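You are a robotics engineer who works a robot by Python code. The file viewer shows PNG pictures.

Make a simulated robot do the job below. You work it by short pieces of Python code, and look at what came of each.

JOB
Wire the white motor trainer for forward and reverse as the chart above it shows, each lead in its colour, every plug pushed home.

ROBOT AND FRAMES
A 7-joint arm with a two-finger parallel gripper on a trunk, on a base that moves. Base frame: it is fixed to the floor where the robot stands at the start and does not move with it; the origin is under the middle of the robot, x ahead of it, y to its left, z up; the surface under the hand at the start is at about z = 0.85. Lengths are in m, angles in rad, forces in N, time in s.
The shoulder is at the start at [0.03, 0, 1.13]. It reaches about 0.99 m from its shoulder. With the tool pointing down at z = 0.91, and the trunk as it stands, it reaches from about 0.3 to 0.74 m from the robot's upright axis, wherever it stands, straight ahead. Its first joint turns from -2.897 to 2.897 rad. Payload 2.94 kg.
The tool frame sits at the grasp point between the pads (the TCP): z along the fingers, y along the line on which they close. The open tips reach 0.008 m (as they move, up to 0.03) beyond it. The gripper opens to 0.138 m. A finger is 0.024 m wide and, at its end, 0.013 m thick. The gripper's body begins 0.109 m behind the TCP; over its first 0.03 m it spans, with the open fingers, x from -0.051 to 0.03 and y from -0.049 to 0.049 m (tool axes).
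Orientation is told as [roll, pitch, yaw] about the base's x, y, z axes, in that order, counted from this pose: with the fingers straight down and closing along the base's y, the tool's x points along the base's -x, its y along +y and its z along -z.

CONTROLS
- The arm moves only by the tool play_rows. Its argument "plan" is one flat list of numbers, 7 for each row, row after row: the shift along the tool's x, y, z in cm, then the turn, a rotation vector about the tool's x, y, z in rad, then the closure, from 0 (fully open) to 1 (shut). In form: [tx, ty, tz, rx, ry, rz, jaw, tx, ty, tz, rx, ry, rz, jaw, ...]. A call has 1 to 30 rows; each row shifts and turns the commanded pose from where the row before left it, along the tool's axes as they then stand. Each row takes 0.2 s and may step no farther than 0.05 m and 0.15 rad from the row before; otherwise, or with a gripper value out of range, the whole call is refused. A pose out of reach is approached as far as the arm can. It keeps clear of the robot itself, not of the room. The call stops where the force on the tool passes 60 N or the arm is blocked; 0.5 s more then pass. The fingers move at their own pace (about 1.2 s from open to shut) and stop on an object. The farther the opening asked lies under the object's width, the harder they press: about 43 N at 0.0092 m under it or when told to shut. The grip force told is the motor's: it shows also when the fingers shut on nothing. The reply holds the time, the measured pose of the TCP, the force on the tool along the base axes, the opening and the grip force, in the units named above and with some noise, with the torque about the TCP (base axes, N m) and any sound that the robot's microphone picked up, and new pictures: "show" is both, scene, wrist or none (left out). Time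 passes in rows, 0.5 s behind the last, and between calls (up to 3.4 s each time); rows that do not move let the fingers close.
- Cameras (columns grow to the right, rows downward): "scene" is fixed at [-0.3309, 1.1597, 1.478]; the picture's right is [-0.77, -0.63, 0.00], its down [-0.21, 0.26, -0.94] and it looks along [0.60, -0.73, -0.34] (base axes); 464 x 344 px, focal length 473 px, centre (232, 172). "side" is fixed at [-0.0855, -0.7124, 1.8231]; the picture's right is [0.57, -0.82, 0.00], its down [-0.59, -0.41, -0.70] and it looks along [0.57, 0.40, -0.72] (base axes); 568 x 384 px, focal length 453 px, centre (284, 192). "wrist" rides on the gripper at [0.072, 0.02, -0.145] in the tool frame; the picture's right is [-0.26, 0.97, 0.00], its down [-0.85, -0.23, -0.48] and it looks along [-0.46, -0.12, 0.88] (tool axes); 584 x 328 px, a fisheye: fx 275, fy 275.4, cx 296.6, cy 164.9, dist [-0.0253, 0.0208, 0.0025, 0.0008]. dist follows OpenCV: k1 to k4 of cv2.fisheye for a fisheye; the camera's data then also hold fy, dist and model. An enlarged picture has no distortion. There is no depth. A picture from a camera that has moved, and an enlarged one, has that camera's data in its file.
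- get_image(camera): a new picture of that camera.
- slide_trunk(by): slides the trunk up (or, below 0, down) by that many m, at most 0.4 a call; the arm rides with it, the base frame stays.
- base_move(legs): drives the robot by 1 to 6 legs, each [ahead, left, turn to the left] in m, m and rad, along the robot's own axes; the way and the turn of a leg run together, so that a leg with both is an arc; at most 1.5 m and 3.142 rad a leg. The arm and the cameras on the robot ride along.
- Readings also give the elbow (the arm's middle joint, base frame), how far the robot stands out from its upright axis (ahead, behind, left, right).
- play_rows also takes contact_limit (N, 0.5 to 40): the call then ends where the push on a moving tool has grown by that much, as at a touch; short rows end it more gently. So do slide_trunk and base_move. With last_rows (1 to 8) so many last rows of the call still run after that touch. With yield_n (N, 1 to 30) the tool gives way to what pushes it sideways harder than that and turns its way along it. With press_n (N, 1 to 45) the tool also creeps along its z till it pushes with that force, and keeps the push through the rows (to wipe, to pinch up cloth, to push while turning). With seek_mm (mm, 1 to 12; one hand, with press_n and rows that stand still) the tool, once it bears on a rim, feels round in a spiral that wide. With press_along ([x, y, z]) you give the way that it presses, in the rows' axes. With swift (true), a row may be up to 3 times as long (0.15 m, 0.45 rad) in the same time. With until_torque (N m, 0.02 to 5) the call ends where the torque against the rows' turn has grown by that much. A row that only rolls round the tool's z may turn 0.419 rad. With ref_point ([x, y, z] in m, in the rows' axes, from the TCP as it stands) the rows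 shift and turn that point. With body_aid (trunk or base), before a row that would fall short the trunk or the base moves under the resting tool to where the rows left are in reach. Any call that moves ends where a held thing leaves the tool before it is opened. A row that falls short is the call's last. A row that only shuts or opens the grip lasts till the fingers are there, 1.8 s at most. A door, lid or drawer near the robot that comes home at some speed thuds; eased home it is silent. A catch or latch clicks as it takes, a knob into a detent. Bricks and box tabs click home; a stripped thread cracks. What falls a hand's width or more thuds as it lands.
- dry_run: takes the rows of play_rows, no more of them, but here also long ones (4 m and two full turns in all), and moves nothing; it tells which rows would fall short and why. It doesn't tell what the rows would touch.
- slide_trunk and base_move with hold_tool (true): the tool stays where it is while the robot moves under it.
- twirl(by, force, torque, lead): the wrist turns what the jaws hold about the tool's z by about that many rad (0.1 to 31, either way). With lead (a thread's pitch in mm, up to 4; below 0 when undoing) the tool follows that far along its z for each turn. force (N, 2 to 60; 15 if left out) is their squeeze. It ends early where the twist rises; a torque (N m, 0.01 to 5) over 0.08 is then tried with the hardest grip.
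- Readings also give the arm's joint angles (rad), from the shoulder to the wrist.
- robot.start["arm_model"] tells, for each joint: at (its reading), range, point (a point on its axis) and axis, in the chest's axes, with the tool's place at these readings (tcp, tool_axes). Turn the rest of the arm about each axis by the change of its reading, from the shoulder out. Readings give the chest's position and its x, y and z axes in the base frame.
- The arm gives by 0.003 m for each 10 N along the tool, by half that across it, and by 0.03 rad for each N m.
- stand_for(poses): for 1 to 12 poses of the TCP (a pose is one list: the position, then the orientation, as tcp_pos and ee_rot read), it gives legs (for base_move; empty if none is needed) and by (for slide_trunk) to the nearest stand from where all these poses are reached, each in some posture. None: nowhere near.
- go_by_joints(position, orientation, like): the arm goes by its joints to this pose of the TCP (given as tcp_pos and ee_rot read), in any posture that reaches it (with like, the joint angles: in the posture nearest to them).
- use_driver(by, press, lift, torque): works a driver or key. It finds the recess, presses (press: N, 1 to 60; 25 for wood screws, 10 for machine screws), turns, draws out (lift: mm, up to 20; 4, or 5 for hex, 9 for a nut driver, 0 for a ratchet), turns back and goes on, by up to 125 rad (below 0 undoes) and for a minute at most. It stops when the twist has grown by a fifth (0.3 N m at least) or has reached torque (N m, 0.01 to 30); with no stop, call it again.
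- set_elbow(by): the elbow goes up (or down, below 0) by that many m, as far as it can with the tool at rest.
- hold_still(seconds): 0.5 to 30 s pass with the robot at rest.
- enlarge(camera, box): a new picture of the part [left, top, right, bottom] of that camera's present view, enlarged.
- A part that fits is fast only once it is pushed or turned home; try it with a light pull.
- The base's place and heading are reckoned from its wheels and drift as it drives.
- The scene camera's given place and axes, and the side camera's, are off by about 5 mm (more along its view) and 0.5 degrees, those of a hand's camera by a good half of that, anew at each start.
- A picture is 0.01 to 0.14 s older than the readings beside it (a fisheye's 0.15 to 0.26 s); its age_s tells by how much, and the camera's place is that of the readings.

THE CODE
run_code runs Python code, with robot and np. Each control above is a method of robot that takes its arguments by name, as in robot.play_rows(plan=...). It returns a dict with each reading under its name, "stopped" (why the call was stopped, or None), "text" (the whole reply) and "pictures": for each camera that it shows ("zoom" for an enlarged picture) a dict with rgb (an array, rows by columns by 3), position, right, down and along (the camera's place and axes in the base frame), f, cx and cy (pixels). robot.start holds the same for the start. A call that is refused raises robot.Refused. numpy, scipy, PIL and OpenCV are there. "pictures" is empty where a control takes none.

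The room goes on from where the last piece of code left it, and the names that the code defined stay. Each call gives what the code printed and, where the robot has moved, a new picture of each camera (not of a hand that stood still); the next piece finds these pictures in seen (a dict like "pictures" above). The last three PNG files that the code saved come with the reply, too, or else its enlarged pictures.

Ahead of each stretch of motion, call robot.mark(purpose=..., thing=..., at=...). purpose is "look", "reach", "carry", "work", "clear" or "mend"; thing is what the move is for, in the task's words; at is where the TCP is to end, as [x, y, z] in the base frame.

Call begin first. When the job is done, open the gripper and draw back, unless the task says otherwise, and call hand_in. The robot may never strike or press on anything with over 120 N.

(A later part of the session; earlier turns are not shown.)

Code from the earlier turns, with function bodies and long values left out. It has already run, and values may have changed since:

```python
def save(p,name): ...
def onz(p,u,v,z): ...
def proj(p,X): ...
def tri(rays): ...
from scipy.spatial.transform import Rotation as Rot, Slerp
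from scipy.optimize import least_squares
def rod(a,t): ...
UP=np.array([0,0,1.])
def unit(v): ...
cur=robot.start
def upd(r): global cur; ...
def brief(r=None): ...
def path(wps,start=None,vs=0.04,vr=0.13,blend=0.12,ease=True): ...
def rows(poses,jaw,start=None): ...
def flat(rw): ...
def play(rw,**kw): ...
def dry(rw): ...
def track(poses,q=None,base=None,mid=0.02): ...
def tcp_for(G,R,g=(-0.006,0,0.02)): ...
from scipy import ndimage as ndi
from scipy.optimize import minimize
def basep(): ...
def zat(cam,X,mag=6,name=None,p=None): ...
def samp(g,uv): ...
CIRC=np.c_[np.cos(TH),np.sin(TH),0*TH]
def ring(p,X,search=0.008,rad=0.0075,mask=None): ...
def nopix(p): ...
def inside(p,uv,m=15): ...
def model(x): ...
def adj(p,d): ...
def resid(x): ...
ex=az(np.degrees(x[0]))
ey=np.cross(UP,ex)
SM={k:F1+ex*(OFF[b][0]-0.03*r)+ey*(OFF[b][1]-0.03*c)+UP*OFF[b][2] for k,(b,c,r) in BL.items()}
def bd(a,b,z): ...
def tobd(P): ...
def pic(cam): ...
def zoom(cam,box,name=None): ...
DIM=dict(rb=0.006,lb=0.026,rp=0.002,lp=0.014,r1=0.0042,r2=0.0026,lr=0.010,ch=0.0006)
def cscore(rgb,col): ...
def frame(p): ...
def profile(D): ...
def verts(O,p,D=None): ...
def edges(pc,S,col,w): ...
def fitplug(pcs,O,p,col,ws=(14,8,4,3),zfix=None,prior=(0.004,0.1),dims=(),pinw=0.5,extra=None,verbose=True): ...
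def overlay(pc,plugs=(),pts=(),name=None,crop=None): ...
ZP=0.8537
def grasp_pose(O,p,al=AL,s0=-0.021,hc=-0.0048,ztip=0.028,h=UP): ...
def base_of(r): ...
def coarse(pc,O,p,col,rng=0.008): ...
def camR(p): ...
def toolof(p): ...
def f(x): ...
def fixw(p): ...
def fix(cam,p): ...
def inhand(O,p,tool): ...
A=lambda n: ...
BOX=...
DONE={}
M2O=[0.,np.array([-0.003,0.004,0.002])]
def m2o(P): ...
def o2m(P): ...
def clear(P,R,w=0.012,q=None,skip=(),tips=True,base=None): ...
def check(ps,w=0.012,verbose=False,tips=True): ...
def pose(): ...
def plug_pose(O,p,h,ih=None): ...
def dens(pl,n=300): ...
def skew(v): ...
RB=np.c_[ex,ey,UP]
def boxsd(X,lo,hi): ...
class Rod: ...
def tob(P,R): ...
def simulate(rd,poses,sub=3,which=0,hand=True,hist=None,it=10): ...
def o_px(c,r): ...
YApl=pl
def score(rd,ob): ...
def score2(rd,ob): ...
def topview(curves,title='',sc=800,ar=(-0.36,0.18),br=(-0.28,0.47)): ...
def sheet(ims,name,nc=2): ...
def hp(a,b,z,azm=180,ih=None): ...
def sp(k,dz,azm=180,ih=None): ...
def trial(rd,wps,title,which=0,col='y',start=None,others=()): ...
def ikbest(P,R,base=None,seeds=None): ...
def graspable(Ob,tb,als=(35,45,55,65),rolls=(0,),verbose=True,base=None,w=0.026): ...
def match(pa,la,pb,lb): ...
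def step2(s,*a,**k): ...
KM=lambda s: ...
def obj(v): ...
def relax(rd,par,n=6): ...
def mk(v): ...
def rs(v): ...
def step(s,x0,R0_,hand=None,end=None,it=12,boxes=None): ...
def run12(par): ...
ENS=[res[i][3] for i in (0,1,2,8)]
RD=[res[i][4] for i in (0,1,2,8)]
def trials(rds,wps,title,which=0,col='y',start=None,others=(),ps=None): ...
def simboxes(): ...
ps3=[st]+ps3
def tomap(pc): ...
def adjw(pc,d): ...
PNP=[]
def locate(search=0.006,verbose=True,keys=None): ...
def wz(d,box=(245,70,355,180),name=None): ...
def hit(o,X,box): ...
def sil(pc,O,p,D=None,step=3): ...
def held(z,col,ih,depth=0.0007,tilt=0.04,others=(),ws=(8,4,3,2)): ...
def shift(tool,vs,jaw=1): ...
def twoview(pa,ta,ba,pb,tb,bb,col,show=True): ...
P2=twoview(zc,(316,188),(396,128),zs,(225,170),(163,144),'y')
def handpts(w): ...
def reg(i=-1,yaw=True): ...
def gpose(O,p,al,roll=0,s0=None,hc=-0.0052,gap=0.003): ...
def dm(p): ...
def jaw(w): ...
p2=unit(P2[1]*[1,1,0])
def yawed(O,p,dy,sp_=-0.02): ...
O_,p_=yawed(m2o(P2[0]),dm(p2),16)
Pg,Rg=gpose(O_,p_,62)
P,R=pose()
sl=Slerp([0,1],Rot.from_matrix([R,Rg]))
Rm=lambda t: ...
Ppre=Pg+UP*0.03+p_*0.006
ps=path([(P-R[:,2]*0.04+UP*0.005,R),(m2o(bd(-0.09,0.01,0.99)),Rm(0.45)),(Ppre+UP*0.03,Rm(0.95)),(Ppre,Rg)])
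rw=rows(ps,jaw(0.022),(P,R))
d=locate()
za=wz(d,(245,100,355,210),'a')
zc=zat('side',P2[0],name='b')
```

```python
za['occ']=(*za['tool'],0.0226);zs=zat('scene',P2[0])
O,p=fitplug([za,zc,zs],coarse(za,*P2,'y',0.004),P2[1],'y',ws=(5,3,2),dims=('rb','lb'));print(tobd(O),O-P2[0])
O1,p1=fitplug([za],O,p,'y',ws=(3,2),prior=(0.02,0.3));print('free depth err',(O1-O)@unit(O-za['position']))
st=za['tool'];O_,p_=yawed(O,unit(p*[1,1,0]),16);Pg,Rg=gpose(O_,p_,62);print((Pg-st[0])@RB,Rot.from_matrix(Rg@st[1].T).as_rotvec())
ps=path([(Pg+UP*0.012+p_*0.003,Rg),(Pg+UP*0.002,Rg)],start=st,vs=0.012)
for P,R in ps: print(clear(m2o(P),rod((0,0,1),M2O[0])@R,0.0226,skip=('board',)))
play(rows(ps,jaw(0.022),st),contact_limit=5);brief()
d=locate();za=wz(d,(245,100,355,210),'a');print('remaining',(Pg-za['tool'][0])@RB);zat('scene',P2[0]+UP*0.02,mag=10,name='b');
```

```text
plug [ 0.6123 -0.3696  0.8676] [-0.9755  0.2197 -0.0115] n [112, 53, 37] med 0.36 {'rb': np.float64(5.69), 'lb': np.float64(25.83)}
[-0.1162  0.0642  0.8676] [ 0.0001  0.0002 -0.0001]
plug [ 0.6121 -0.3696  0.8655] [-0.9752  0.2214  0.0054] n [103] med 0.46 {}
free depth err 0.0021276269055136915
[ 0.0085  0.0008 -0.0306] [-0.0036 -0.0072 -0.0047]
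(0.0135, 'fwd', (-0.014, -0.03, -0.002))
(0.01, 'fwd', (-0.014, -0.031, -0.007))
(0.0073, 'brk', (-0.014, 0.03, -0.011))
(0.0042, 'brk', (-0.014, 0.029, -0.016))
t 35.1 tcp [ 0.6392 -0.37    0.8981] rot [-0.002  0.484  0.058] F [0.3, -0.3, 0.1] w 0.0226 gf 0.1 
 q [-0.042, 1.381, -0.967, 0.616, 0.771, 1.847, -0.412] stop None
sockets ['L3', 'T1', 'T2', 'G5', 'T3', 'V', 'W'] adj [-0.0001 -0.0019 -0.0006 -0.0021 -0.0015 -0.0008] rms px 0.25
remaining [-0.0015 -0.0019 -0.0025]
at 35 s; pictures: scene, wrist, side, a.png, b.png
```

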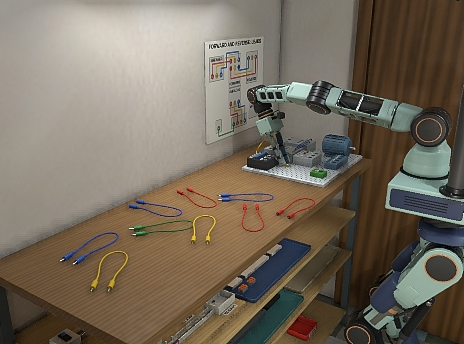

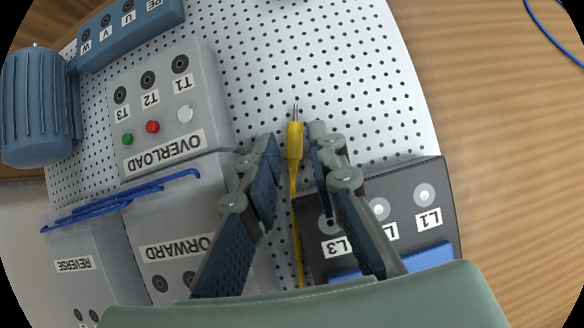

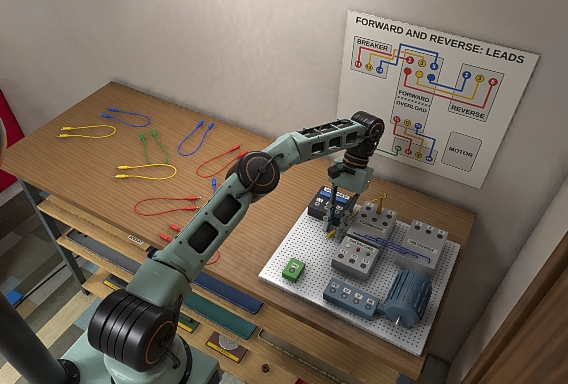

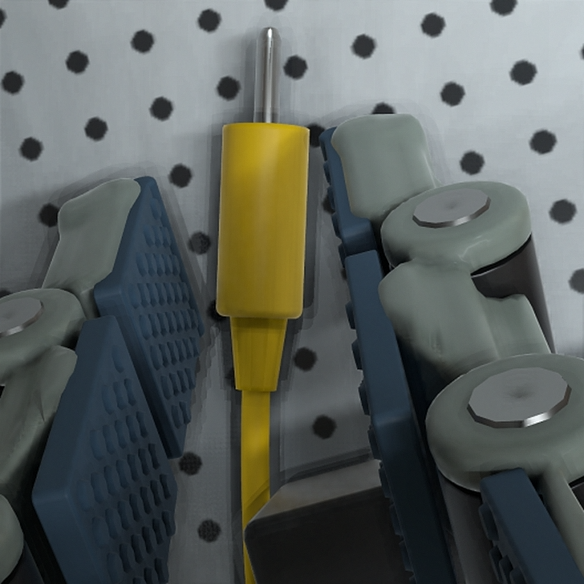

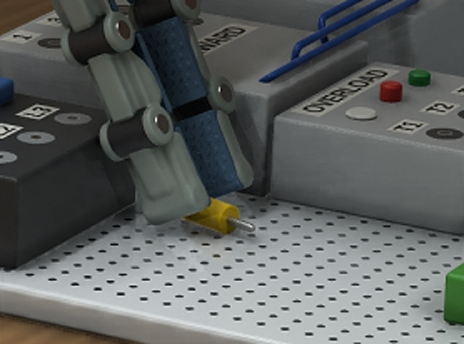

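```python
st=za['tool'];dv=(Pg-st[0])@RB
play(shift(st,[dv*[1,1,0.9]],jaw(0.022)));brief()
d=locate();za=wz(d,(245,100,355,210));print('remaining',(Pg-za['tool'][0])@RB,'plug in tool',inhand(O,p,za['tool']))
play([[0,0,0,0,0,0,1]]);brief()
d=locate();za=wz(d,(245,100,355,210),'a')
ih0=inhand(O_,p_,za['tool']);ih0=(ih0[0]*[1,0,1],unit(ih0[1]*[1,0,1]));print(ih0)
zc=zat('side',O);zs=zat('scene',O)
O5,p5=held(za,'y',ih0,others=[zc,zs]);print(inhand(O5,p5,za['tool']),tobd(O5));overlay(za,[(O5,p5)],name='a');overlay(zat('scene',O+UP*0.01,mag=12),[(O5,p5)],name='b');
```

```text
t 35.7 tcp [ 0.6379 -0.3721  0.8955] rot [-0.001  0.484  0.058] F [0.6, 0.2, 0.2] w 0.0226 gf 0.0 
 q [-0.045, 1.377, -0.967, 0.635, 0.768, 1.836, -0.422] stop None
sockets ['T1', 'T2', 'G5', 'T3', 'V', 'W'] adj [ 0.0012  0.0001  0.0004 -0.0004 -0.0018 -0.0014] rms px 0.12
remaining [-0.0008  0.0003 -0.0015] plug in tool (array([0.0114, 0.0057, 0.0376]), array([0.8469, 0.2731, 0.4562]))
t 36.5 tcp [ 0.6379 -0.3726  0.8957] rot [-0.002  0.482  0.057] F [-0.1, -1.8, 0.2] w 0.012 gf 42.5 
 q [-0.045, 1.377, -0.967, 0.635, 0.768, 1.836, -0.421] stop None
sockets ['L2', 'T1', 'T2', 'G5', 'T3', 'V', 'W'] adj [ 0.0012 -0.001  -0.0005 -0.001  -0.0002 -0.0039] rms px 0.44
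(array([0.012 , 0.    , 0.0369]), array([ 0.8856, -0.    ,  0.4644]))
plug [ 0.6114 -0.3764  0.869 ] [-0.9985 -0.0369  0.0396] n [114, 41, 25] med 0.66 {}
(array([0.013 , 0.0003, 0.0359]), array([0.9032, 0.0154, 0.4289])) [-0.1177  0.0575  0.869 ]
at 39 s; pictures: scene, wrist, side, a.png, b.png
```

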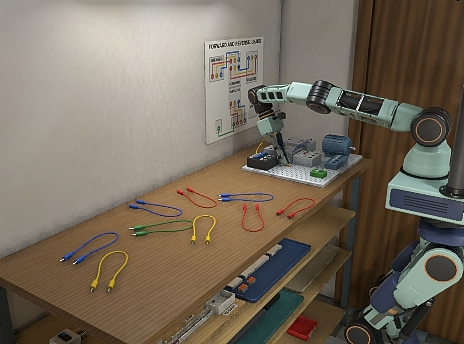

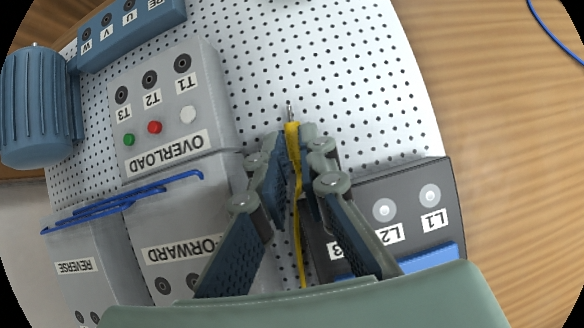

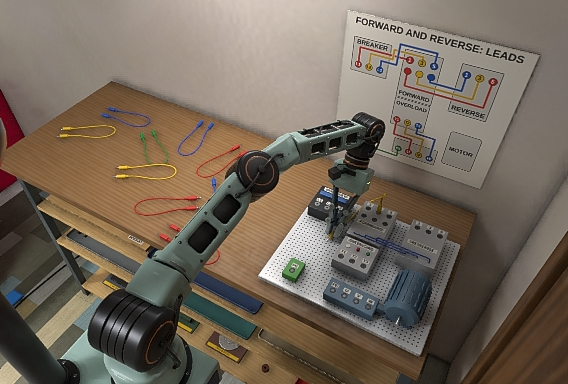

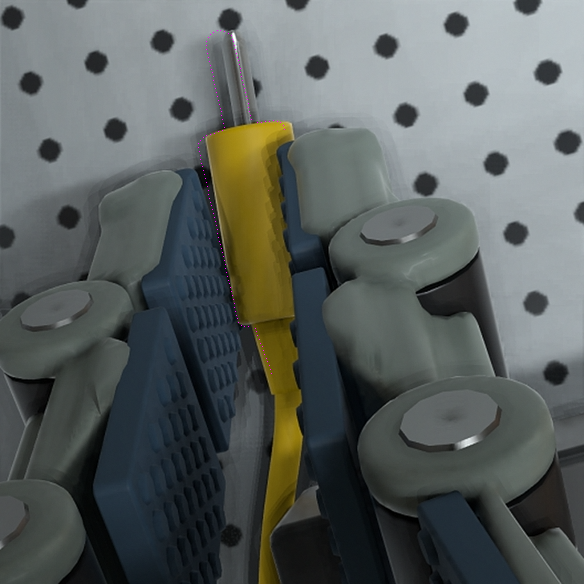

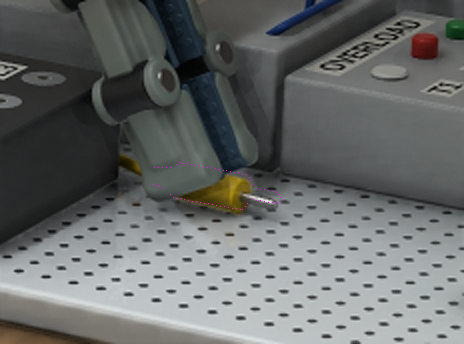

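```python
IH=(np.array([0.0123,0,0.0366]),unit([0.89,0,0.456]))
def pull_end(rd,Ob,tb,n=8):
    """bring the model's free plug to a measured pose (board coords), keeping its roll"""
    x0=rd.nodes()[-2].copy();Ra=rd.R[-1].copy();t=Ra[:,0];ax=np.cross(t,tb);rv=unit(ax+1e-12)*np.arccos(np.clip(t@tb,-1,1));x1=Ob-tb*0.036
    for s in np.r_[np.arange(1,n+1)/n,1,1]: rd.step(rd.x0,rd.R[0].copy(),None,end=(x0+(x1-x0)*s+UP*0.01*np.sin(np.pi*s),Rot.from_rotvec(rv*s).as_matrix()@Ra))
    return rd
del DONE['F3']
RD2=[simulate(r.copy(),ps3+[(ps3[-1][0]-UP*0.03,ps3[-1][1])]*5,sub=2) for r in RD];DONE['F3']='y'
reg();st=pose();Oh=tobd(o2m(st[0]+st[1]@IH[0]));th=RB.T@st[1]@IH[1]
for r in RD2: print(r.free()[0]);pull_end(r,Oh,th)
def mid(Ra,Rb,t): return Slerp([0,1],Rot.from_matrix([Ra,Rb]))(t).as_matrix()
def held_at(a,b,z,R,ih=None): return m2o(bd(a,b,z))-R@(ih or IH)[0],R
cs=[]
for azm in (180,165,195):
    Pe,Re=sp('L2',0.03,azm)
    wps=[(st[0]+UP*0.045-ex*0.008,st[1]),held_at(-0.1,0.075,0.965,mid(st[1],Re,0.5)),(Pe+UP*0.02,mid(st[1],Re,0.95)),(Pe,Re)]
    ps=path(wps);check(ps+[sp('L2',0,azm)],tips=False)
    cs.append(trials(RD2[:3],None,str(azm),which=1,ps=ps+[sp('L2',0,azm)]))
sheet([c[2] for c in cs],'a')
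```

```text
M2O 0.0055 [-0.0018  0.0027  0.0019]
[-0.0792  0.0477  0.8678]
[-0.1123  0.0716  0.869 ]
[-0.1335  0.0677  0.8686]
[-0.1291  0.0819  0.8676]
rows 16 ik 0.0001 q_end [-0.46  0.89 -0.8   2.31  2.77  1.12 -2.47] max dq 0.44 min clear 0 (0.014, 'fwd', (-0.014, -0.025, -0.002)) end (0.0195, 'pe', (0.082, 0.023, -0.16))
180 rows 16
   free [-0.048  0.102  0.9  ] az 120.0 el -89.0 zmax 1.023
   free [-0.048  0.101  0.9  ] az 122.0 el -89.0 zmax 1.024
   free [-0.048  0.101  0.9  ] az 144.0 el -89.0 zmax 0.986
rows 16 ik 0.0124 q_end [-1.03  1.44 -1.26  2.32  2.86  0.94 -1.63] max dq 0.64 min clear 0 (0.014, 'fwd', (-0.014, -0.025, -0.002)) end (0.0184, 'brk', (0.014, 0.025, -0.002))
165 rows 16
   free [-0.048  0.102  0.9  ] az 115.0 el -89.0 zmax 1.021
   free [-0.048  0.101  0.9  ] az 119.0 el -89.0 zmax 1.021
   free [-0.048  0.101  0.9  ] az 139.0 el -89.0 zmax 0.986
rows 16 ik 0.0001 q_end [-0.11  0.81 -0.62  2.21  2.38  1.2  -2.62] max dq 0.31 min clear 0 (0.014, 'fwd', (-0.014, -0.025, -0.002)) end (0.0175, 'pe', (0.082, 0.023, -0.16))
195 rows 16
   free [-0.048  0.101  0.9  ] az 125.0 el -89.0 zmax 1.024
   free [-0.048  0.101  0.9  ] az 125.0 el -89.0 zmax 1.026
   free [-0.048  0.101  0.9  ] az 149.0 el -89.0 zmax 0.987
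at 39 s; pictures: a.png
```

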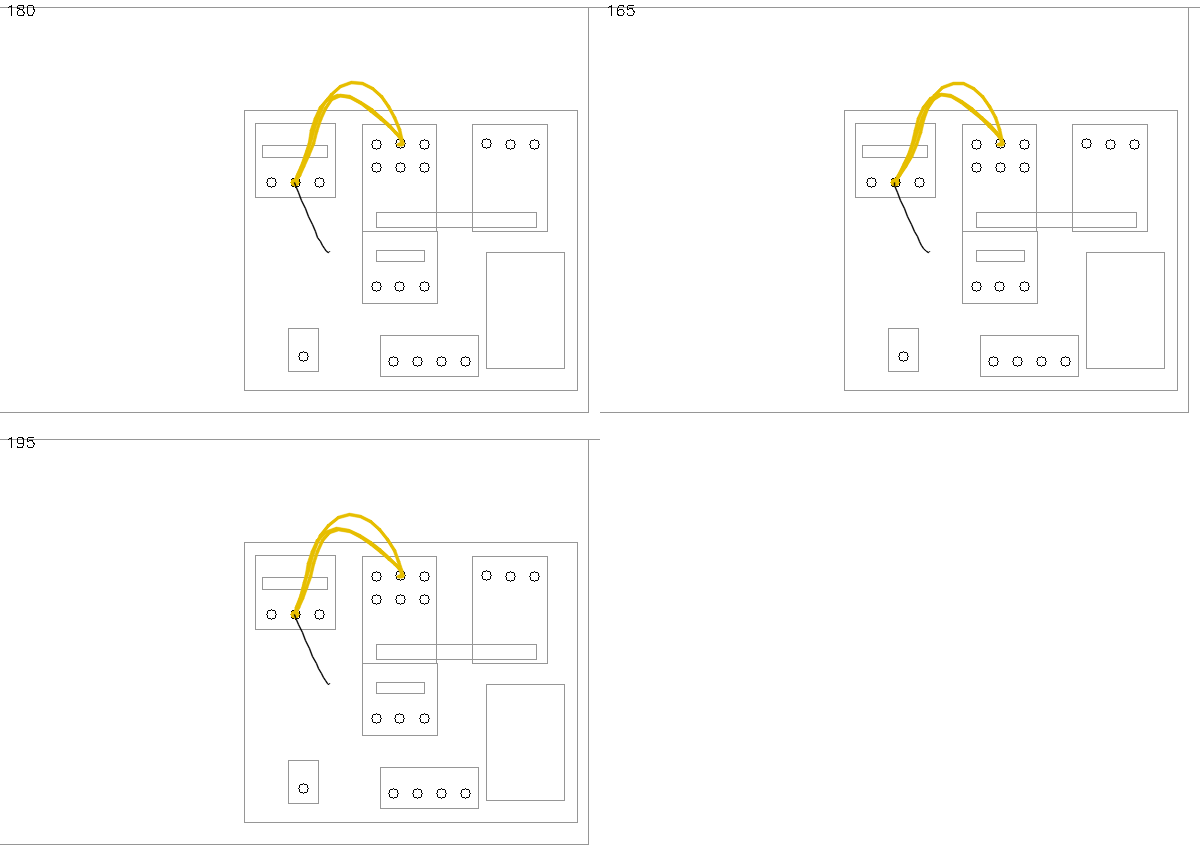

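```python
Pe,Re=sp('L2',0.026,192)
ps=path([(st[0]+UP*0.045-ex*0.008,st[1]),held_at(-0.1,0.075,0.965,mid(st[1],Re,0.5)),(Pe+UP*0.02,mid(st[1],Re,0.95)),(Pe,Re)]);check(ps)
rw=rows(ps,1);r=dry(rw)
if 'every row' in r['text']:
    robot.mark(purpose='carry',thing='yellow lead, second plug to L2',at=list(map(float,Pe)))
    play(rw);brief()
    d=locate();z=wz(d,name='a');zs=zat('scene',SM['L2']+UP*0.02,name='b');zc=zat('side',SM['L2']+UP*0.02,name='c')
```

```text
rows 15 ik 0.0001 q_end [-0.19  0.74 -0.68  2.26  2.41  1.14 -2.58] max dq 0.33 min clear 0 (0.014, 'fwd', (-0.014, -0.025, -0.002)) end (0.0295, 'brk', (0.012, -0.006, 0.03))
every row is in reach
t 42.7 tcp [ 0.6478 -0.3315  0.9557] rot [ 0.01  -1.098  0.3  ] F [-0.1, 0.3, -0.5] w 0.012 gf 42.8 
 q [-0.271, 0.789, -0.77, 2.258, 2.424, 1.196, -2.515] stop None
sockets ['L2', 'L3', 'L1', 'G1', 'F1', 'G3', 'G5', 'F5', 'R1', 'R3'] adj [-0.0011 -0.0006 -0.     -0.0037  0.0017  0.0002] rms px 0.19
at 43 s; pictures: scene, wrist, side, a.png, b.png, c.png
```

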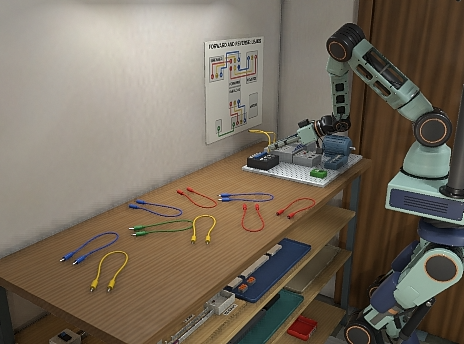

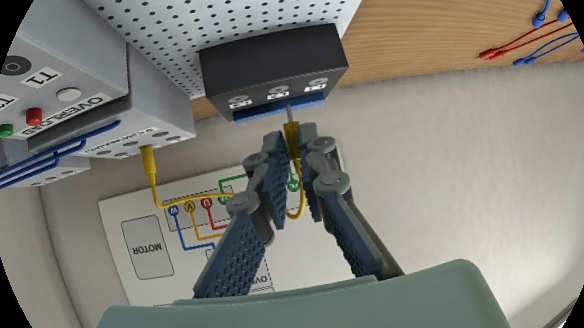

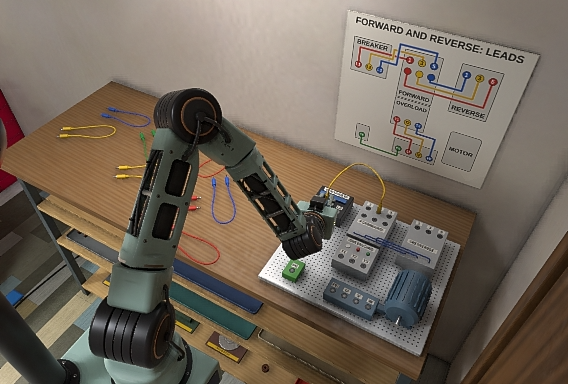

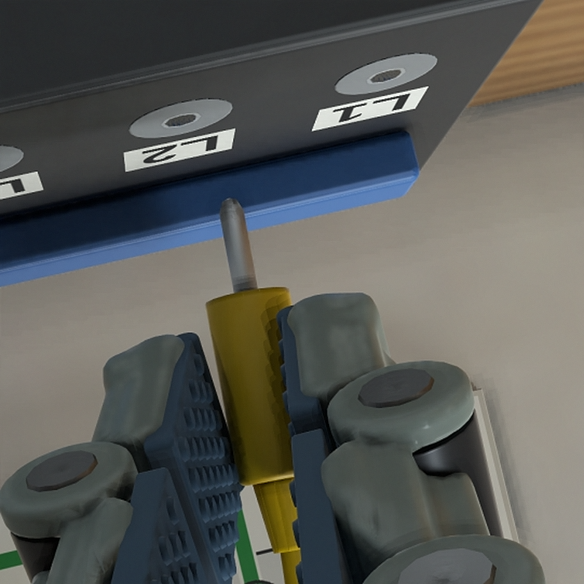

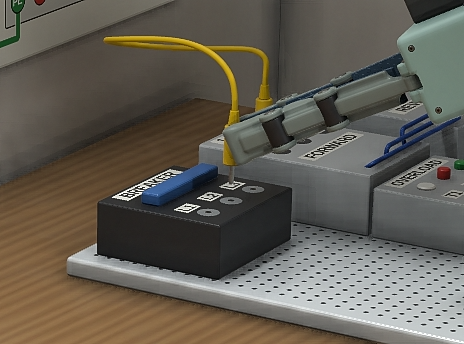

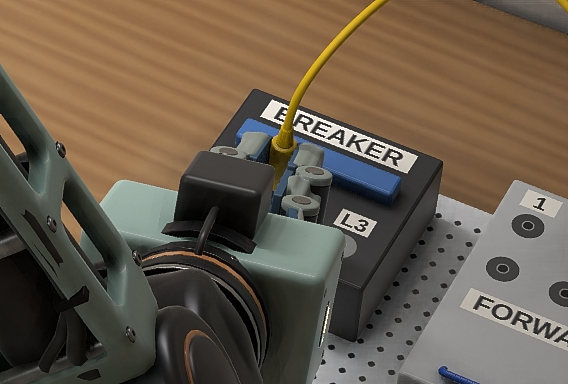

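```python
def held(z,col,ih,depth=0.0015,tilt=0.04,others=(),ws=(8,4,3,2),verbose=False):
    P,R=z['tool'];O=P+R@ih[0];p=R@ih[1];v=unit(O-z['position']);O0=O.copy();p0=p.copy()
    for q in [z,*others]: q['occ']=(P,R,0.012)
    exf=lambda O2,p2:[(O2-O0)@v/depth*0.4]*12+[(p2-p0)@v/tilt*0.4]*12+[(O2-P)@R[:,1]/0.0005*0.3]*8+[p2@R[:,1]/0.02*0.3]*8
    for w in ws:
        O,p=fitplug([z,*others] if w<=4 else [z],O,p,col,ws=(w,),prior=(0.005,0.3),pinw=1.0,extra=exf,verbose=verbose and w==ws[-1])
    return O,p
def aim(k,col,fit=True,side=False,show=True):
    global IH,AIM
    d=locate();z=wz(d);P,R=z['tool'];O,p=P+R@IH[0],R@IH[1]
    if fit:
        oth=[zat('scene',O)]+([zat('side',O)] if side else [])
        O,p=held(z,col,IH,others=oth,verbose=True);IH=inhand(O,p,z['tool'])
    e=(O+p*DIM['lp']-SM[k])@RB;print('IH',IH,'tip-socket mm',(e*1e3).round(1),'axis',(p@RB).round(3));AIM=(z['tool'],O,p,e)
    if show:
        overlay(wz(d,(255,80,335,160)),[(O,p)],[SM[k]],name='a');overlay(zat('scene',SM[k]+UP*0.015,mag=16),[(O,p)],[SM[k]],name='b')
    return e
def to_tip(k,h,rot=True,n=2):
    """rows that bring the pin upright with its tip h above socket k"""
    tool,O,p,e=AIM;ax=np.cross(p,-UP);Rc=Rot.from_rotvec(ax).as_matrix() if rot else np.eye(3);R=Rc@tool[1]
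    tipl=IH[0]+IH[1]*DIM['lp'];P=SM[k]+UP*h-R@tipl
    if n==1: return rows([(P,R)],1,tool)
    return rows([(P+UP*(tool[0][2]-P[2])*0.45,R),(P,R)],1,tool)
e=aim('L2','y',side=True)
```

```text
sockets ['L2', 'L3', 'L1', 'G1', 'F1', 'G3', 'G5', 'F5', 'R1', 'R3', 'R5'] adj [-0.0011 -0.0006 -0.     -0.0035  0.0015  0.0001] rms px 0.19
plug [ 0.6748 -0.3235  0.9264] [-0.0124  0.0564 -0.9983] n [135, 24, 17] med 0.4 {}
IH (array([0.0123, 0.0012, 0.0372]), array([0.8857, 0.0565, 0.4607])) tip-socket mm [-1.6  3.9 12.8] axis [-0.007  0.057 -0.998]
at 43 s; pictures: a.png, b.png
```

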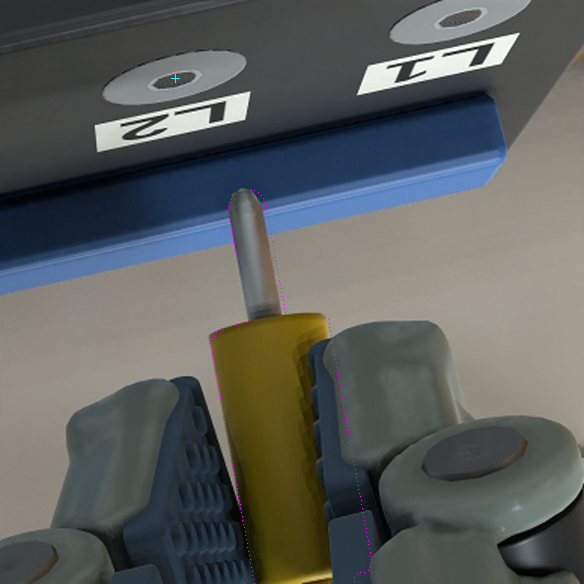

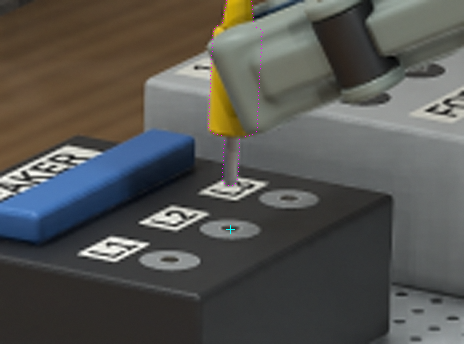

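```python
robot.mark(purpose='work',thing='yellow lead, second plug into L2',at=list(map(float,pose()[0]-UP*0.027)))
play(to_tip('L2',0.003));brief();e=aim('L2','y',side=True)
```

```text
t 43.4 tcp [ 0.6508 -0.3313  0.945 ] rot [-0.118 -1.09   0.413] F [-0.2, 0.7, -0.8] w 0.012 gf 42.5 
 q [-0.291, 0.82, -0.771, 2.257, 2.478, 1.19, -2.573] stop None
sockets ['G1', 'G3', 'G5'] adj [-0.0003  0.0003  0.0017  0.0005 -0.     -0.0019] rms px 0.03
plug [ 0.6786 -0.3254  0.9174] [ 0.0046 -0.0002 -1.    ] n [137, 20, 19] med 0.52 {}
IH (array([0.0122, 0.0011, 0.0375]), array([0.8839, 0.0537, 0.4645])) tip-socket mm [2.1 0.9 3.8] axis [ 0.005 -0.001 -1.   ]
at 43 s; pictures: scene, wrist, side, a.png, b.png
```

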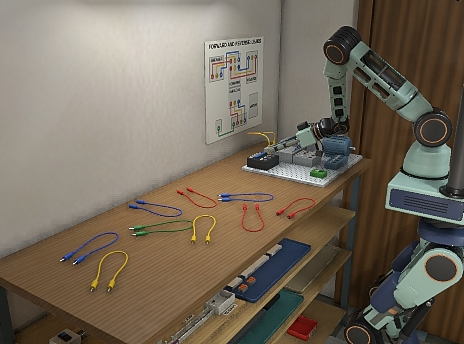

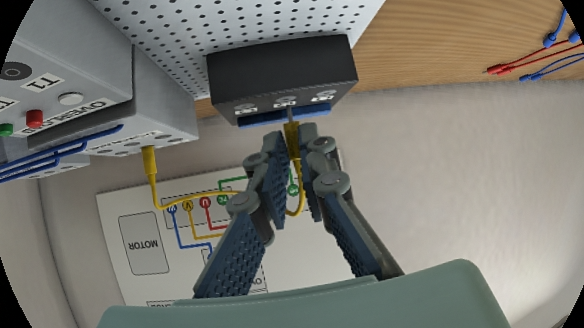

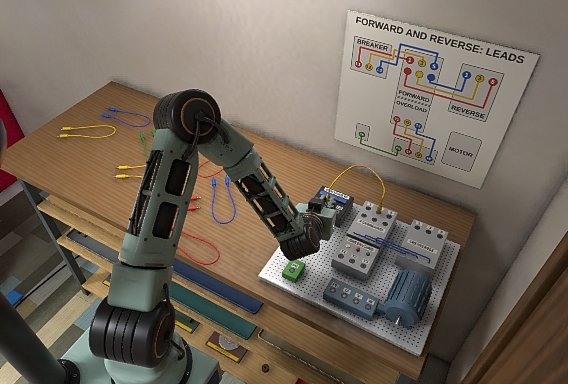

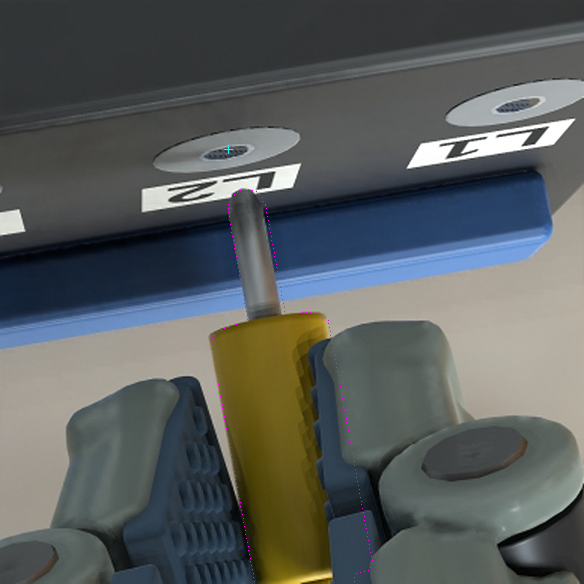

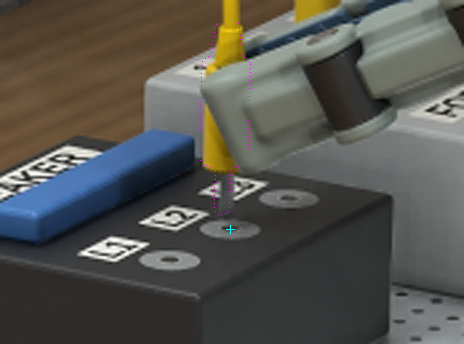

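```python
def ring2(p,X,search=0.006,rad=0.0075):
    if '_g' not in p: p['_g']=ndi.gaussian_filter(p['rgb'].astype(float),(0.6,0.6,0))
    g=p['_g'];c0=proj(p,X)[0];U=proj(p,X+CIRC*rad)-c0;T=np.roll(U,-1,0)-np.roll(U,1,0);Nn=np.c_[T[:,1],-T[:,0]];Nn/=np.linalg.norm(Nn,axis=1)[:,None];Nn*=np.sign((Nn*U).sum(1))[:,None]
    px=p['f']/((X-p['position'])@p['along'])
    def edge(c,s,d):
        uv=c[...,None,:]+U*s;a=uv+Nn*d;b=uv-Nn*d
        return np.stack([samp(g[...,k],a)-samp(g[...,k],b) for k in range(3)],-1)
    def sc(c,s,d):
        e=edge(c,s,d).mean(-1);q=np.sign(e)*np.sqrt(np.abs(e));return np.abs(q.mean(-1))
    r=np.arange(-search*px,search*px+0.1,2.0);G=c0+np.stack(np.meshgrid(r,r),-1).reshape(-1,2);S=sc(G,1,2.0);c=G[S.argmax()]
    res=minimize(lambda v:-sc(v[:2],v[2]/30,1.3),np.r_[c,30],method='Nelder-Mead',options=dict(xatol=0.02,fatol=1e-3,initial_simplex=np.r_[c,30]+np.r_[[[0,0,0]],np.eye(3)]))
    e=np.linalg.norm(edge(res.x[:2],res.x[2]/30,1.5),axis=-1)
    return res.x[:2],(res.x[2]/30*7.5,np.percentile(e,25))
def locate(search=0.006,verbose=True,keys=None):
    pw=tomap(pic('wrist'));ks=[k for k in (keys or SM) if k not in DONE and inside(pw,proj(pw,SM[k])[0],14) and np.linalg.norm(SM[k]-pw['position'])<0.5 and pw['position'][2]>SM[k][2]+0.02]
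    ks.sort(key=lambda k:np.linalg.norm(SM[k]-pw['tool'][0]));zs=[];zk={}
    for k in ks:
        z=next((z for z in zs if inside(z,proj(z,SM[k])[0],80)),None)
        if z is None: z=tomap(zat('wrist',SM[k],mag=5,p=pw));zs.append(z)
        zk[k]=z;z['_g']=z.get('_g',ndi.gaussian_filter(z['rgb'].astype(float),(0.6,0.6,0)))
    def fit(got,d0):
        f=lambda d:np.r_[np.concatenate([(proj(adj(z,d),SM[k])[0]-uv)/0.5 for k,z,uv in got]),d[:3]/0.01,d[3:5]/0.004,d[5]/0.015]
        s=least_squares(f,d0,loss='soft_l1',x_scale=0.001);return least_squares(f,s.x,loss='cauchy',f_scale=2,x_scale=0.001)
    d=np.zeros(6)
    for se,tol in((search,0.45),(0.0012,0.22)):
        got=[]
        for k in ks:
            uv,s=ring2(adj(zk[k],d),SM[k],se)
            if abs(s[0]-7.5)<tol and s[1]>14: got.append((k,zk[k],uv))
        if not got: print('no sockets');return None
        s=fit(got,d);d=s.x
    e=np.linalg.norm(s.fun[:-6].reshape(-1,2),axis=1)*0.5;got=[g for g,x in zip(got,e) if x<2];s=fit(got,d)
    if verbose: print('sockets',len(got),' '.join(g[0] for g in got),'adj',s.x,'rms px',(np.sqrt((s.fun[:-6]**2).mean())*0.5).round(2))
    PNP.append((nopix(pw),s.x,pose(),len(got),(M2O[0],M2O[1].copy())));return s.x
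e=aim('L2','y',side=True)
```

```text
sockets 11 L2 L3 L1 G1 F1 G3 G5 F5 R1 R3 R5 adj [-0.001  -0.0007  0.0016  0.001  -0.001   0.0027] rms px 0.23
plug [ 0.6778 -0.3254  0.9174] [ 0.0012  0.0002 -1.    ] n [141, 20, 20] med 0.56 {}
IH (array([0.0122, 0.0011, 0.0376]), array([0.8858, 0.0548, 0.4608])) tip-socket mm [1.3 1.  3.7] axis [ 0.001  0.    -1.   ]
at 43 s; pictures: a.png, b.png
```

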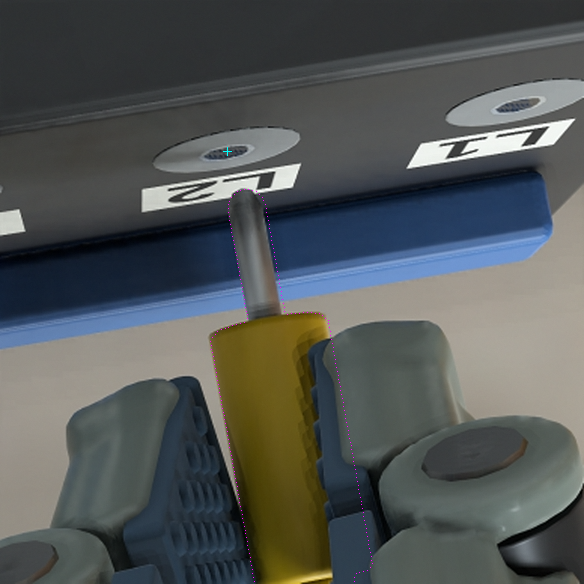

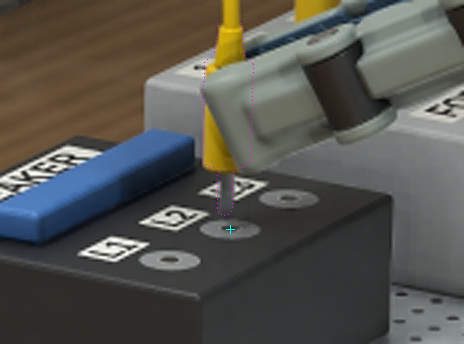

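```python
def enter(e,depth=0.006):
    tool=AIM[0];n=int(np.ceil((e[2]+depth)/0.0025));dz=-(e[2]+depth)/n
    r=play(shift(tool,[(-e[0],-e[1],dz*0.3),(0,0,dz*0.7)]+[(0,0,dz)]*(n-1)),contact_limit=8);brief();return r
enter(np.array([0.0011,0.0009,0.0037]));e=aim('L2','y',fit=False)
```

```text
t 44.7 tcp [ 0.6491 -0.3319  0.9393] rot [-0.116 -1.097  0.415] F [2.1, 1.1, 2.9] w 0.012 gf 42.2 
 q [-0.279, 0.846, -0.759, 2.255, 2.498, 1.218, -2.587] stop None
sockets 9 L2 L3 L1 G1 F1 G3 G5 F5 R1 adj [-0.0017 -0.0004  0.0004 -0.0024  0.0008  0.0021] rms px 0.15
IH (array([0.0122, 0.0011, 0.0376]), array([0.8858, 0.0548, 0.4608])) tip-socket mm [ 0.2  0.1 -4.1] axis [ 0.006  0.001 -1.   ]
at 45 s; pictures: scene, wrist, side, a.png, b.png
```

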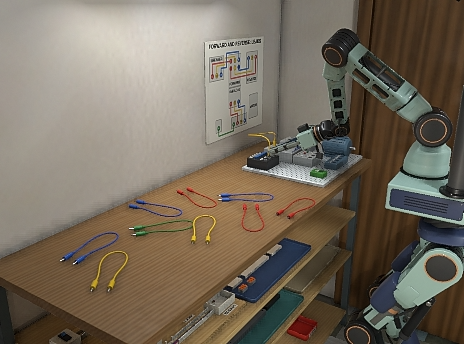

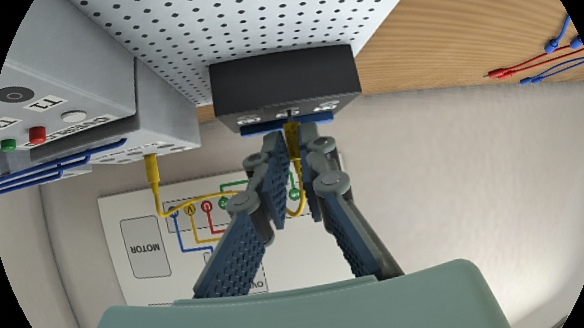

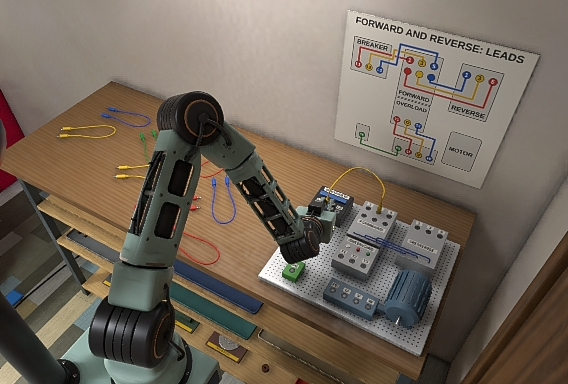

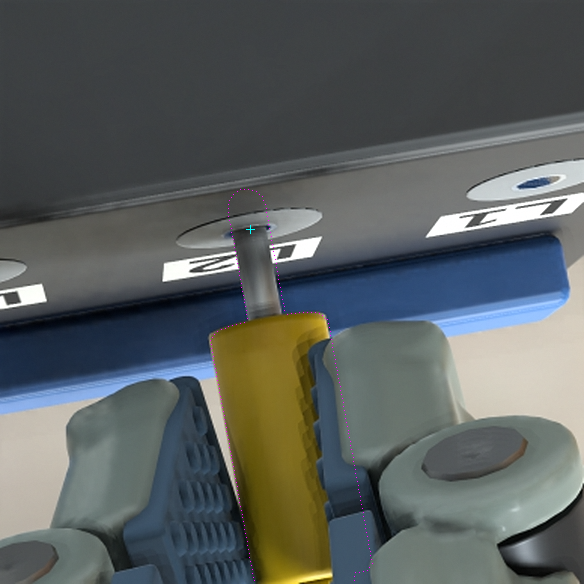

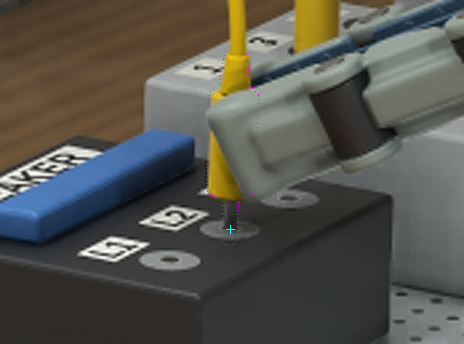

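```python
def heard(r): return [l for l in r['text'].split('\n') if l.startswith('heard')]
def press(d=0.016,lim=18):
    n=int(round(d/0.002));r=play(shift(AIM[0],[(0,0,-d/n)]*n),contact_limit=lim);brief();print(heard(r));return r
def pull(extra=0.004):
    up=max(cur['ft_force'][2],0)*0.00055+extra
    r=play(shift(AIM[0],[(0,0,up/2),(0,0,up/2),(0,0,0),(0,0,0)]));print('pull',up,r.get('mean force'),heard(r));return r
r=press()
if heard(r): pull()
e=aim('L2','y',fit=False)
```

```text
t 46.5 tcp [ 0.6498 -0.3326  0.9299] rot [-0.116 -1.112  0.416] F [-3.5, 2.2, 16.3] w 0.012 gf 42.1 
 q [-0.264, 0.887, -0.74, 2.246, 2.525, 1.255, -2.601] stop None
['heard: snap']
pull 0.012965 [1.19, 2.06, -6.41] []
sockets 8 L3 L1 G1 F1 G3 G5 F5 R5 adj [-0.0011  0.0004  0.0003 -0.0012 -0.0007 -0.0022] rms px 0.58
IH (array([0.0122, 0.0011, 0.0376]), array([0.8858, 0.0548, 0.4608])) tip-socket mm [  0.7   0.3 -14.3] axis [-0.009  0.001 -1.   ]
at 47 s; pictures: scene, wrist, side, a.png, b.png
```

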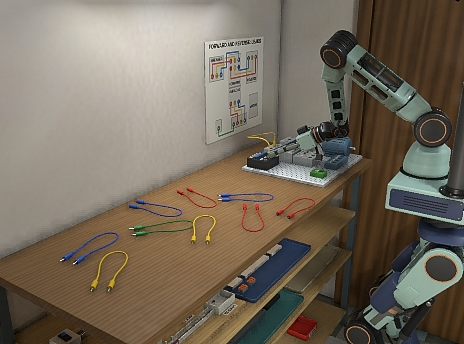

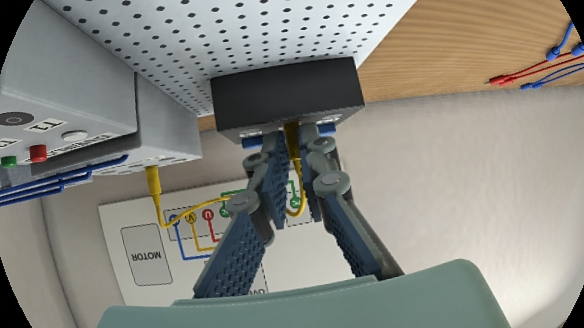

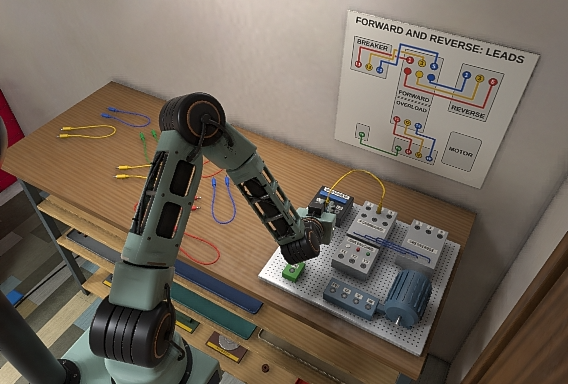

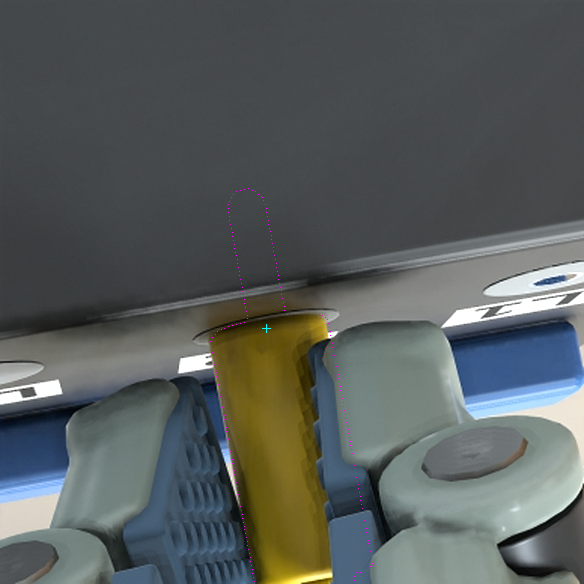

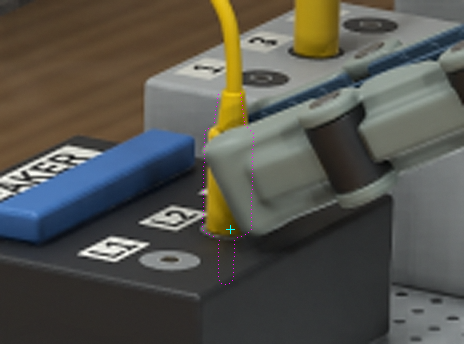

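```python
DONE['L2']='y'
G={'rA':[((664,435),(703,433)),((664,466),(703,466))],'rB':[((669,333),(640,356)),((689,357),(659,382))],'rC':[((624,122),(619,163)),((656,130),(651,170))],'bA':[((649,262),(674,292)),((669,238),(697,268))],'bB':[((471,97),(477,135)),((502,91),(510,130))],'bC':[((199,217),(238,210)),((209,248),(248,242))],'yB':[((425,378),(455,352)),((446,403),(475,376))],'yC':[((174,360),(203,333)),((195,385),(226,360))],'gA':[((365,241),(399,261)),((381,213),(415,233))]}
LEAD={};ims=[]
for n,pp in G.items():
    LEAD[n]=[];c=np.mean([o_px(*t) for t,b in pp],0);zs=zat('scene',c);zc=zat('side',c)
    for t,b in pp:
        t=o_px(*t)+[0.001,0.005,0];b=o_px(*b)+[0.001,0.005,0];p=unit(t-b);O=(t+b)/2+p*0.011;V=[]
        for z in(zs,zc):
            O2=coarse(z,O,p,n[0],0.009);uv=proj(z,O2-p*0.013)[0]
            if inside(z,uv,5) and cscore(z['rgb'][int(uv[1]),int(uv[0])],n[0])>1: V.append((z,O2))
        O=tri([(z['position'],unit(o-z['position'])) for z,o in V])[0] if len(V)==2 else onz(V[0][0],*proj(V[0][0],V[0][1])[0],ZP)
        O,p=fitplug([v[0] for v in V],O,p,n[0],ws=(4,3,2),zfix=ZP if len(V)==1 else None,verbose=False);LEAD[n].append((O,unit(p*[1,1,0])))
        print(n,len(V),O,tobd(O)[:2],np.degrees(np.arctan2(p@ey,p@ex)).round(1))
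    ims.append(overlay(zs,LEAD[n])[90:250,130:330])
sheet(ims,'a',3)
```

```text
rA 1 [0.4064 0.0122 0.8537] [-0.2848  0.4639] 87.3
rA 1 [0.3662 0.0109 0.8537] [-0.3249  0.4664] 86.8
rB 1 [0.527  0.026  0.8537] [-0.1634  0.4661] -56.1
rB 2 [0.4961 0.0003 0.8536] [-0.1966  0.4435] -55.7
rC 1 [0.7842 0.0751 0.8537] [0.0972 0.4906] -18.3
rC 1 [0.7759 0.0357 0.8537] [0.0853 0.4521] -18.2
bA 2 [0.6151 0.0377 0.8537] [-0.0746  0.4694] 38.9
bA 2 [0.6433 0.0092 0.8537] [-0.0492  0.4383] 39.6
bB 1 [0.8153 0.2652 0.8537] [0.1464 0.6768] 8.6
bB 1 [0.8256 0.2264 0.8537] [0.1529 0.6372] 9.3
bC 2 [0.6783 0.5931 0.8535] [0.0412 1.0163] 99.7
bC 2 [0.6394 0.5833 0.8535] [0.0015 1.0102] 98.4
yB 2 [0.4845 0.3143 0.8537] [-0.1783  0.7572] 123.8
yB 2 [0.4533 0.2894 0.8537] [-0.2118  0.7353] 123.2
yC 2 [0.5077 0.627  0.854 ] [-0.1254  1.0663] 125.4
yC 1 [0.4769 0.6014 0.8537] [-0.1585  1.0437] 124.2
gA 2 [0.6421 0.3859 0.8536] [-0.0147  0.8134] 53.9
gA 2 [0.6768 0.3657 0.8534] [0.018 0.79 ] 54.4
at 47 s; pictures: a.png
```

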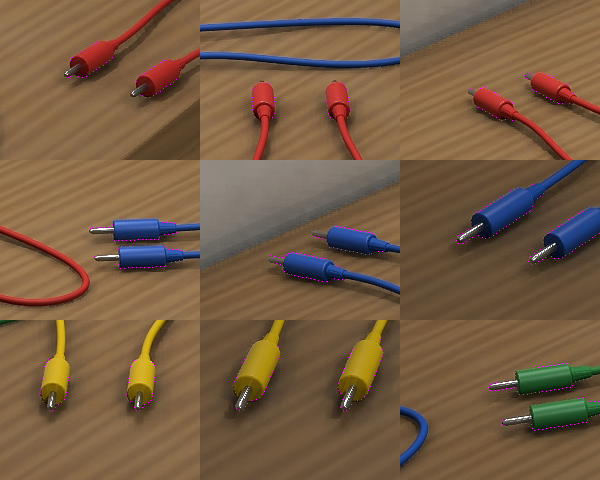

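```python
def mkrod(n,i,par):
    (O,p),(O2,p2)=LEAD[n][i],LEAD[n][1-i];O=tobd(O);O2=tobd(O2);p=RB.T@p;p2=RB.T@p2
    q=YApl-YApl[1];u=unit(q[0]+q[-1]-q[-2]);v=np.cross(UP,u);v*=np.sign(v@q[-2]);c=np.c_[q@u,q@v]
    v2=np.cross(UP,p);v2*=np.sign(v2@(O2-O));pl=O-p*0.036+np.outer(c[:,0],p)+np.outer(c[:,1],v2);pl[0]=O+p*0.014;pl[-1]=pl[-2]+p*0.05;return Rod(pl,par=par)
CAB={}
def simboxes():
    b=[(x[:4]+(0.5,x[5]) if n!='table' else x[:4]+(0.5,ZP-0.006)) for n,x in BOX.items() if n not in('rwall','btn')]
    for k in DONE: c=tobd(SM[k]);b.append((c[0]-0.005,c[0]+0.005,c[1]-0.005,c[1]+0.005,0.5,c[2]+0.045))
    return np.array(b)
def cabs(): return [(c,col,1) for c,col in CAB.values()]
ca=zoom('scene',[235,115,315,175]);cb=zoom('side',[310,150,405,214])
save(ca,'b.png');save(cb,'c.png')
r_=cs[2][0][0];CAB['y1']=(np.r_[[r_.x0],r_.nodes()],'y')
def ih_nom(al,gap=0.003,hc=-0.0052):
    P,R=gpose(np.zeros(3),np.array([1.,0,0]),al,hc=hc,gap=gap);return -R.T@P,R.T@np.array([1.,0,0])
def pick_pose(n,i,al=45): O,p=LEAD[n][i];return gpose(m2o(O),dm(p),al)
def lift_wps(st,wps):
    """first waypoint straight up, turning shared out over the way"""
    Re=wps[0][1];return [(st[0]+UP*0.06,mid(st[1],Re,0.08))]+wps
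IHs=IH;IH=ih_nom(45);c=[]
for i in (0,1):
  st=pick_pose('bA',i);rds=[mkrod('bA',i,p) for p in ENS[1:]]
  for azm in (190,225):
    w=lift_wps(st,[hp(-0.19,0.2,1.13,azm),hp(-0.17,0.1,1.08,azm),sp('F5',0.08,azm),sp('F5',0.026,azm),sp('F5',0,azm)])
    c.append(trials(rds,w,f'bA{i} {azm}',col='b',start=st,others=cabs()))
IH=IHs;sheet([x[2] for x in c],'a')
```

```text
bA0 190 rows 34
   free [-0.106  0.129  0.869] az 126.0 el -27.0 zmax 0.984
   free [-0.117  0.149  0.867] az 115.0 el -10.0 zmax 0.971
   free [-0.114  0.129  0.867] az 119.0 el -6.0 zmax 0.971
bA0 225 rows 36
   free [-0.165  0.154  0.867] az 127.0 el -6.0 zmax 0.981
   free [-0.158  0.18   0.864] az 116.0 el -7.0 zmax 0.976
   free [-0.143  0.189  0.853] az 121.0 el -16.0 zmax 0.974
bA1 190 rows 34
   free [-0.105  0.073  0.869] az 141.0 el -27.0 zmax 0.988
   free [-0.12   0.107  0.868] az 132.0 el 1.0 zmax 0.969
   free [-0.11   0.096  0.867] az 133.0 el -3.0 zmax 0.972
bA1 225 rows 36
   free [-0.155  0.188  0.853] az 128.0 el -15.0 zmax 0.968
   free [-0.15   0.189  0.853] az 126.0 el -14.0 zmax 0.967
   free [-0.15   0.189  0.853] az 132.0 el -15.0 zmax 0.969
at 47 s; pictures: b.png, c.png, a.png
```

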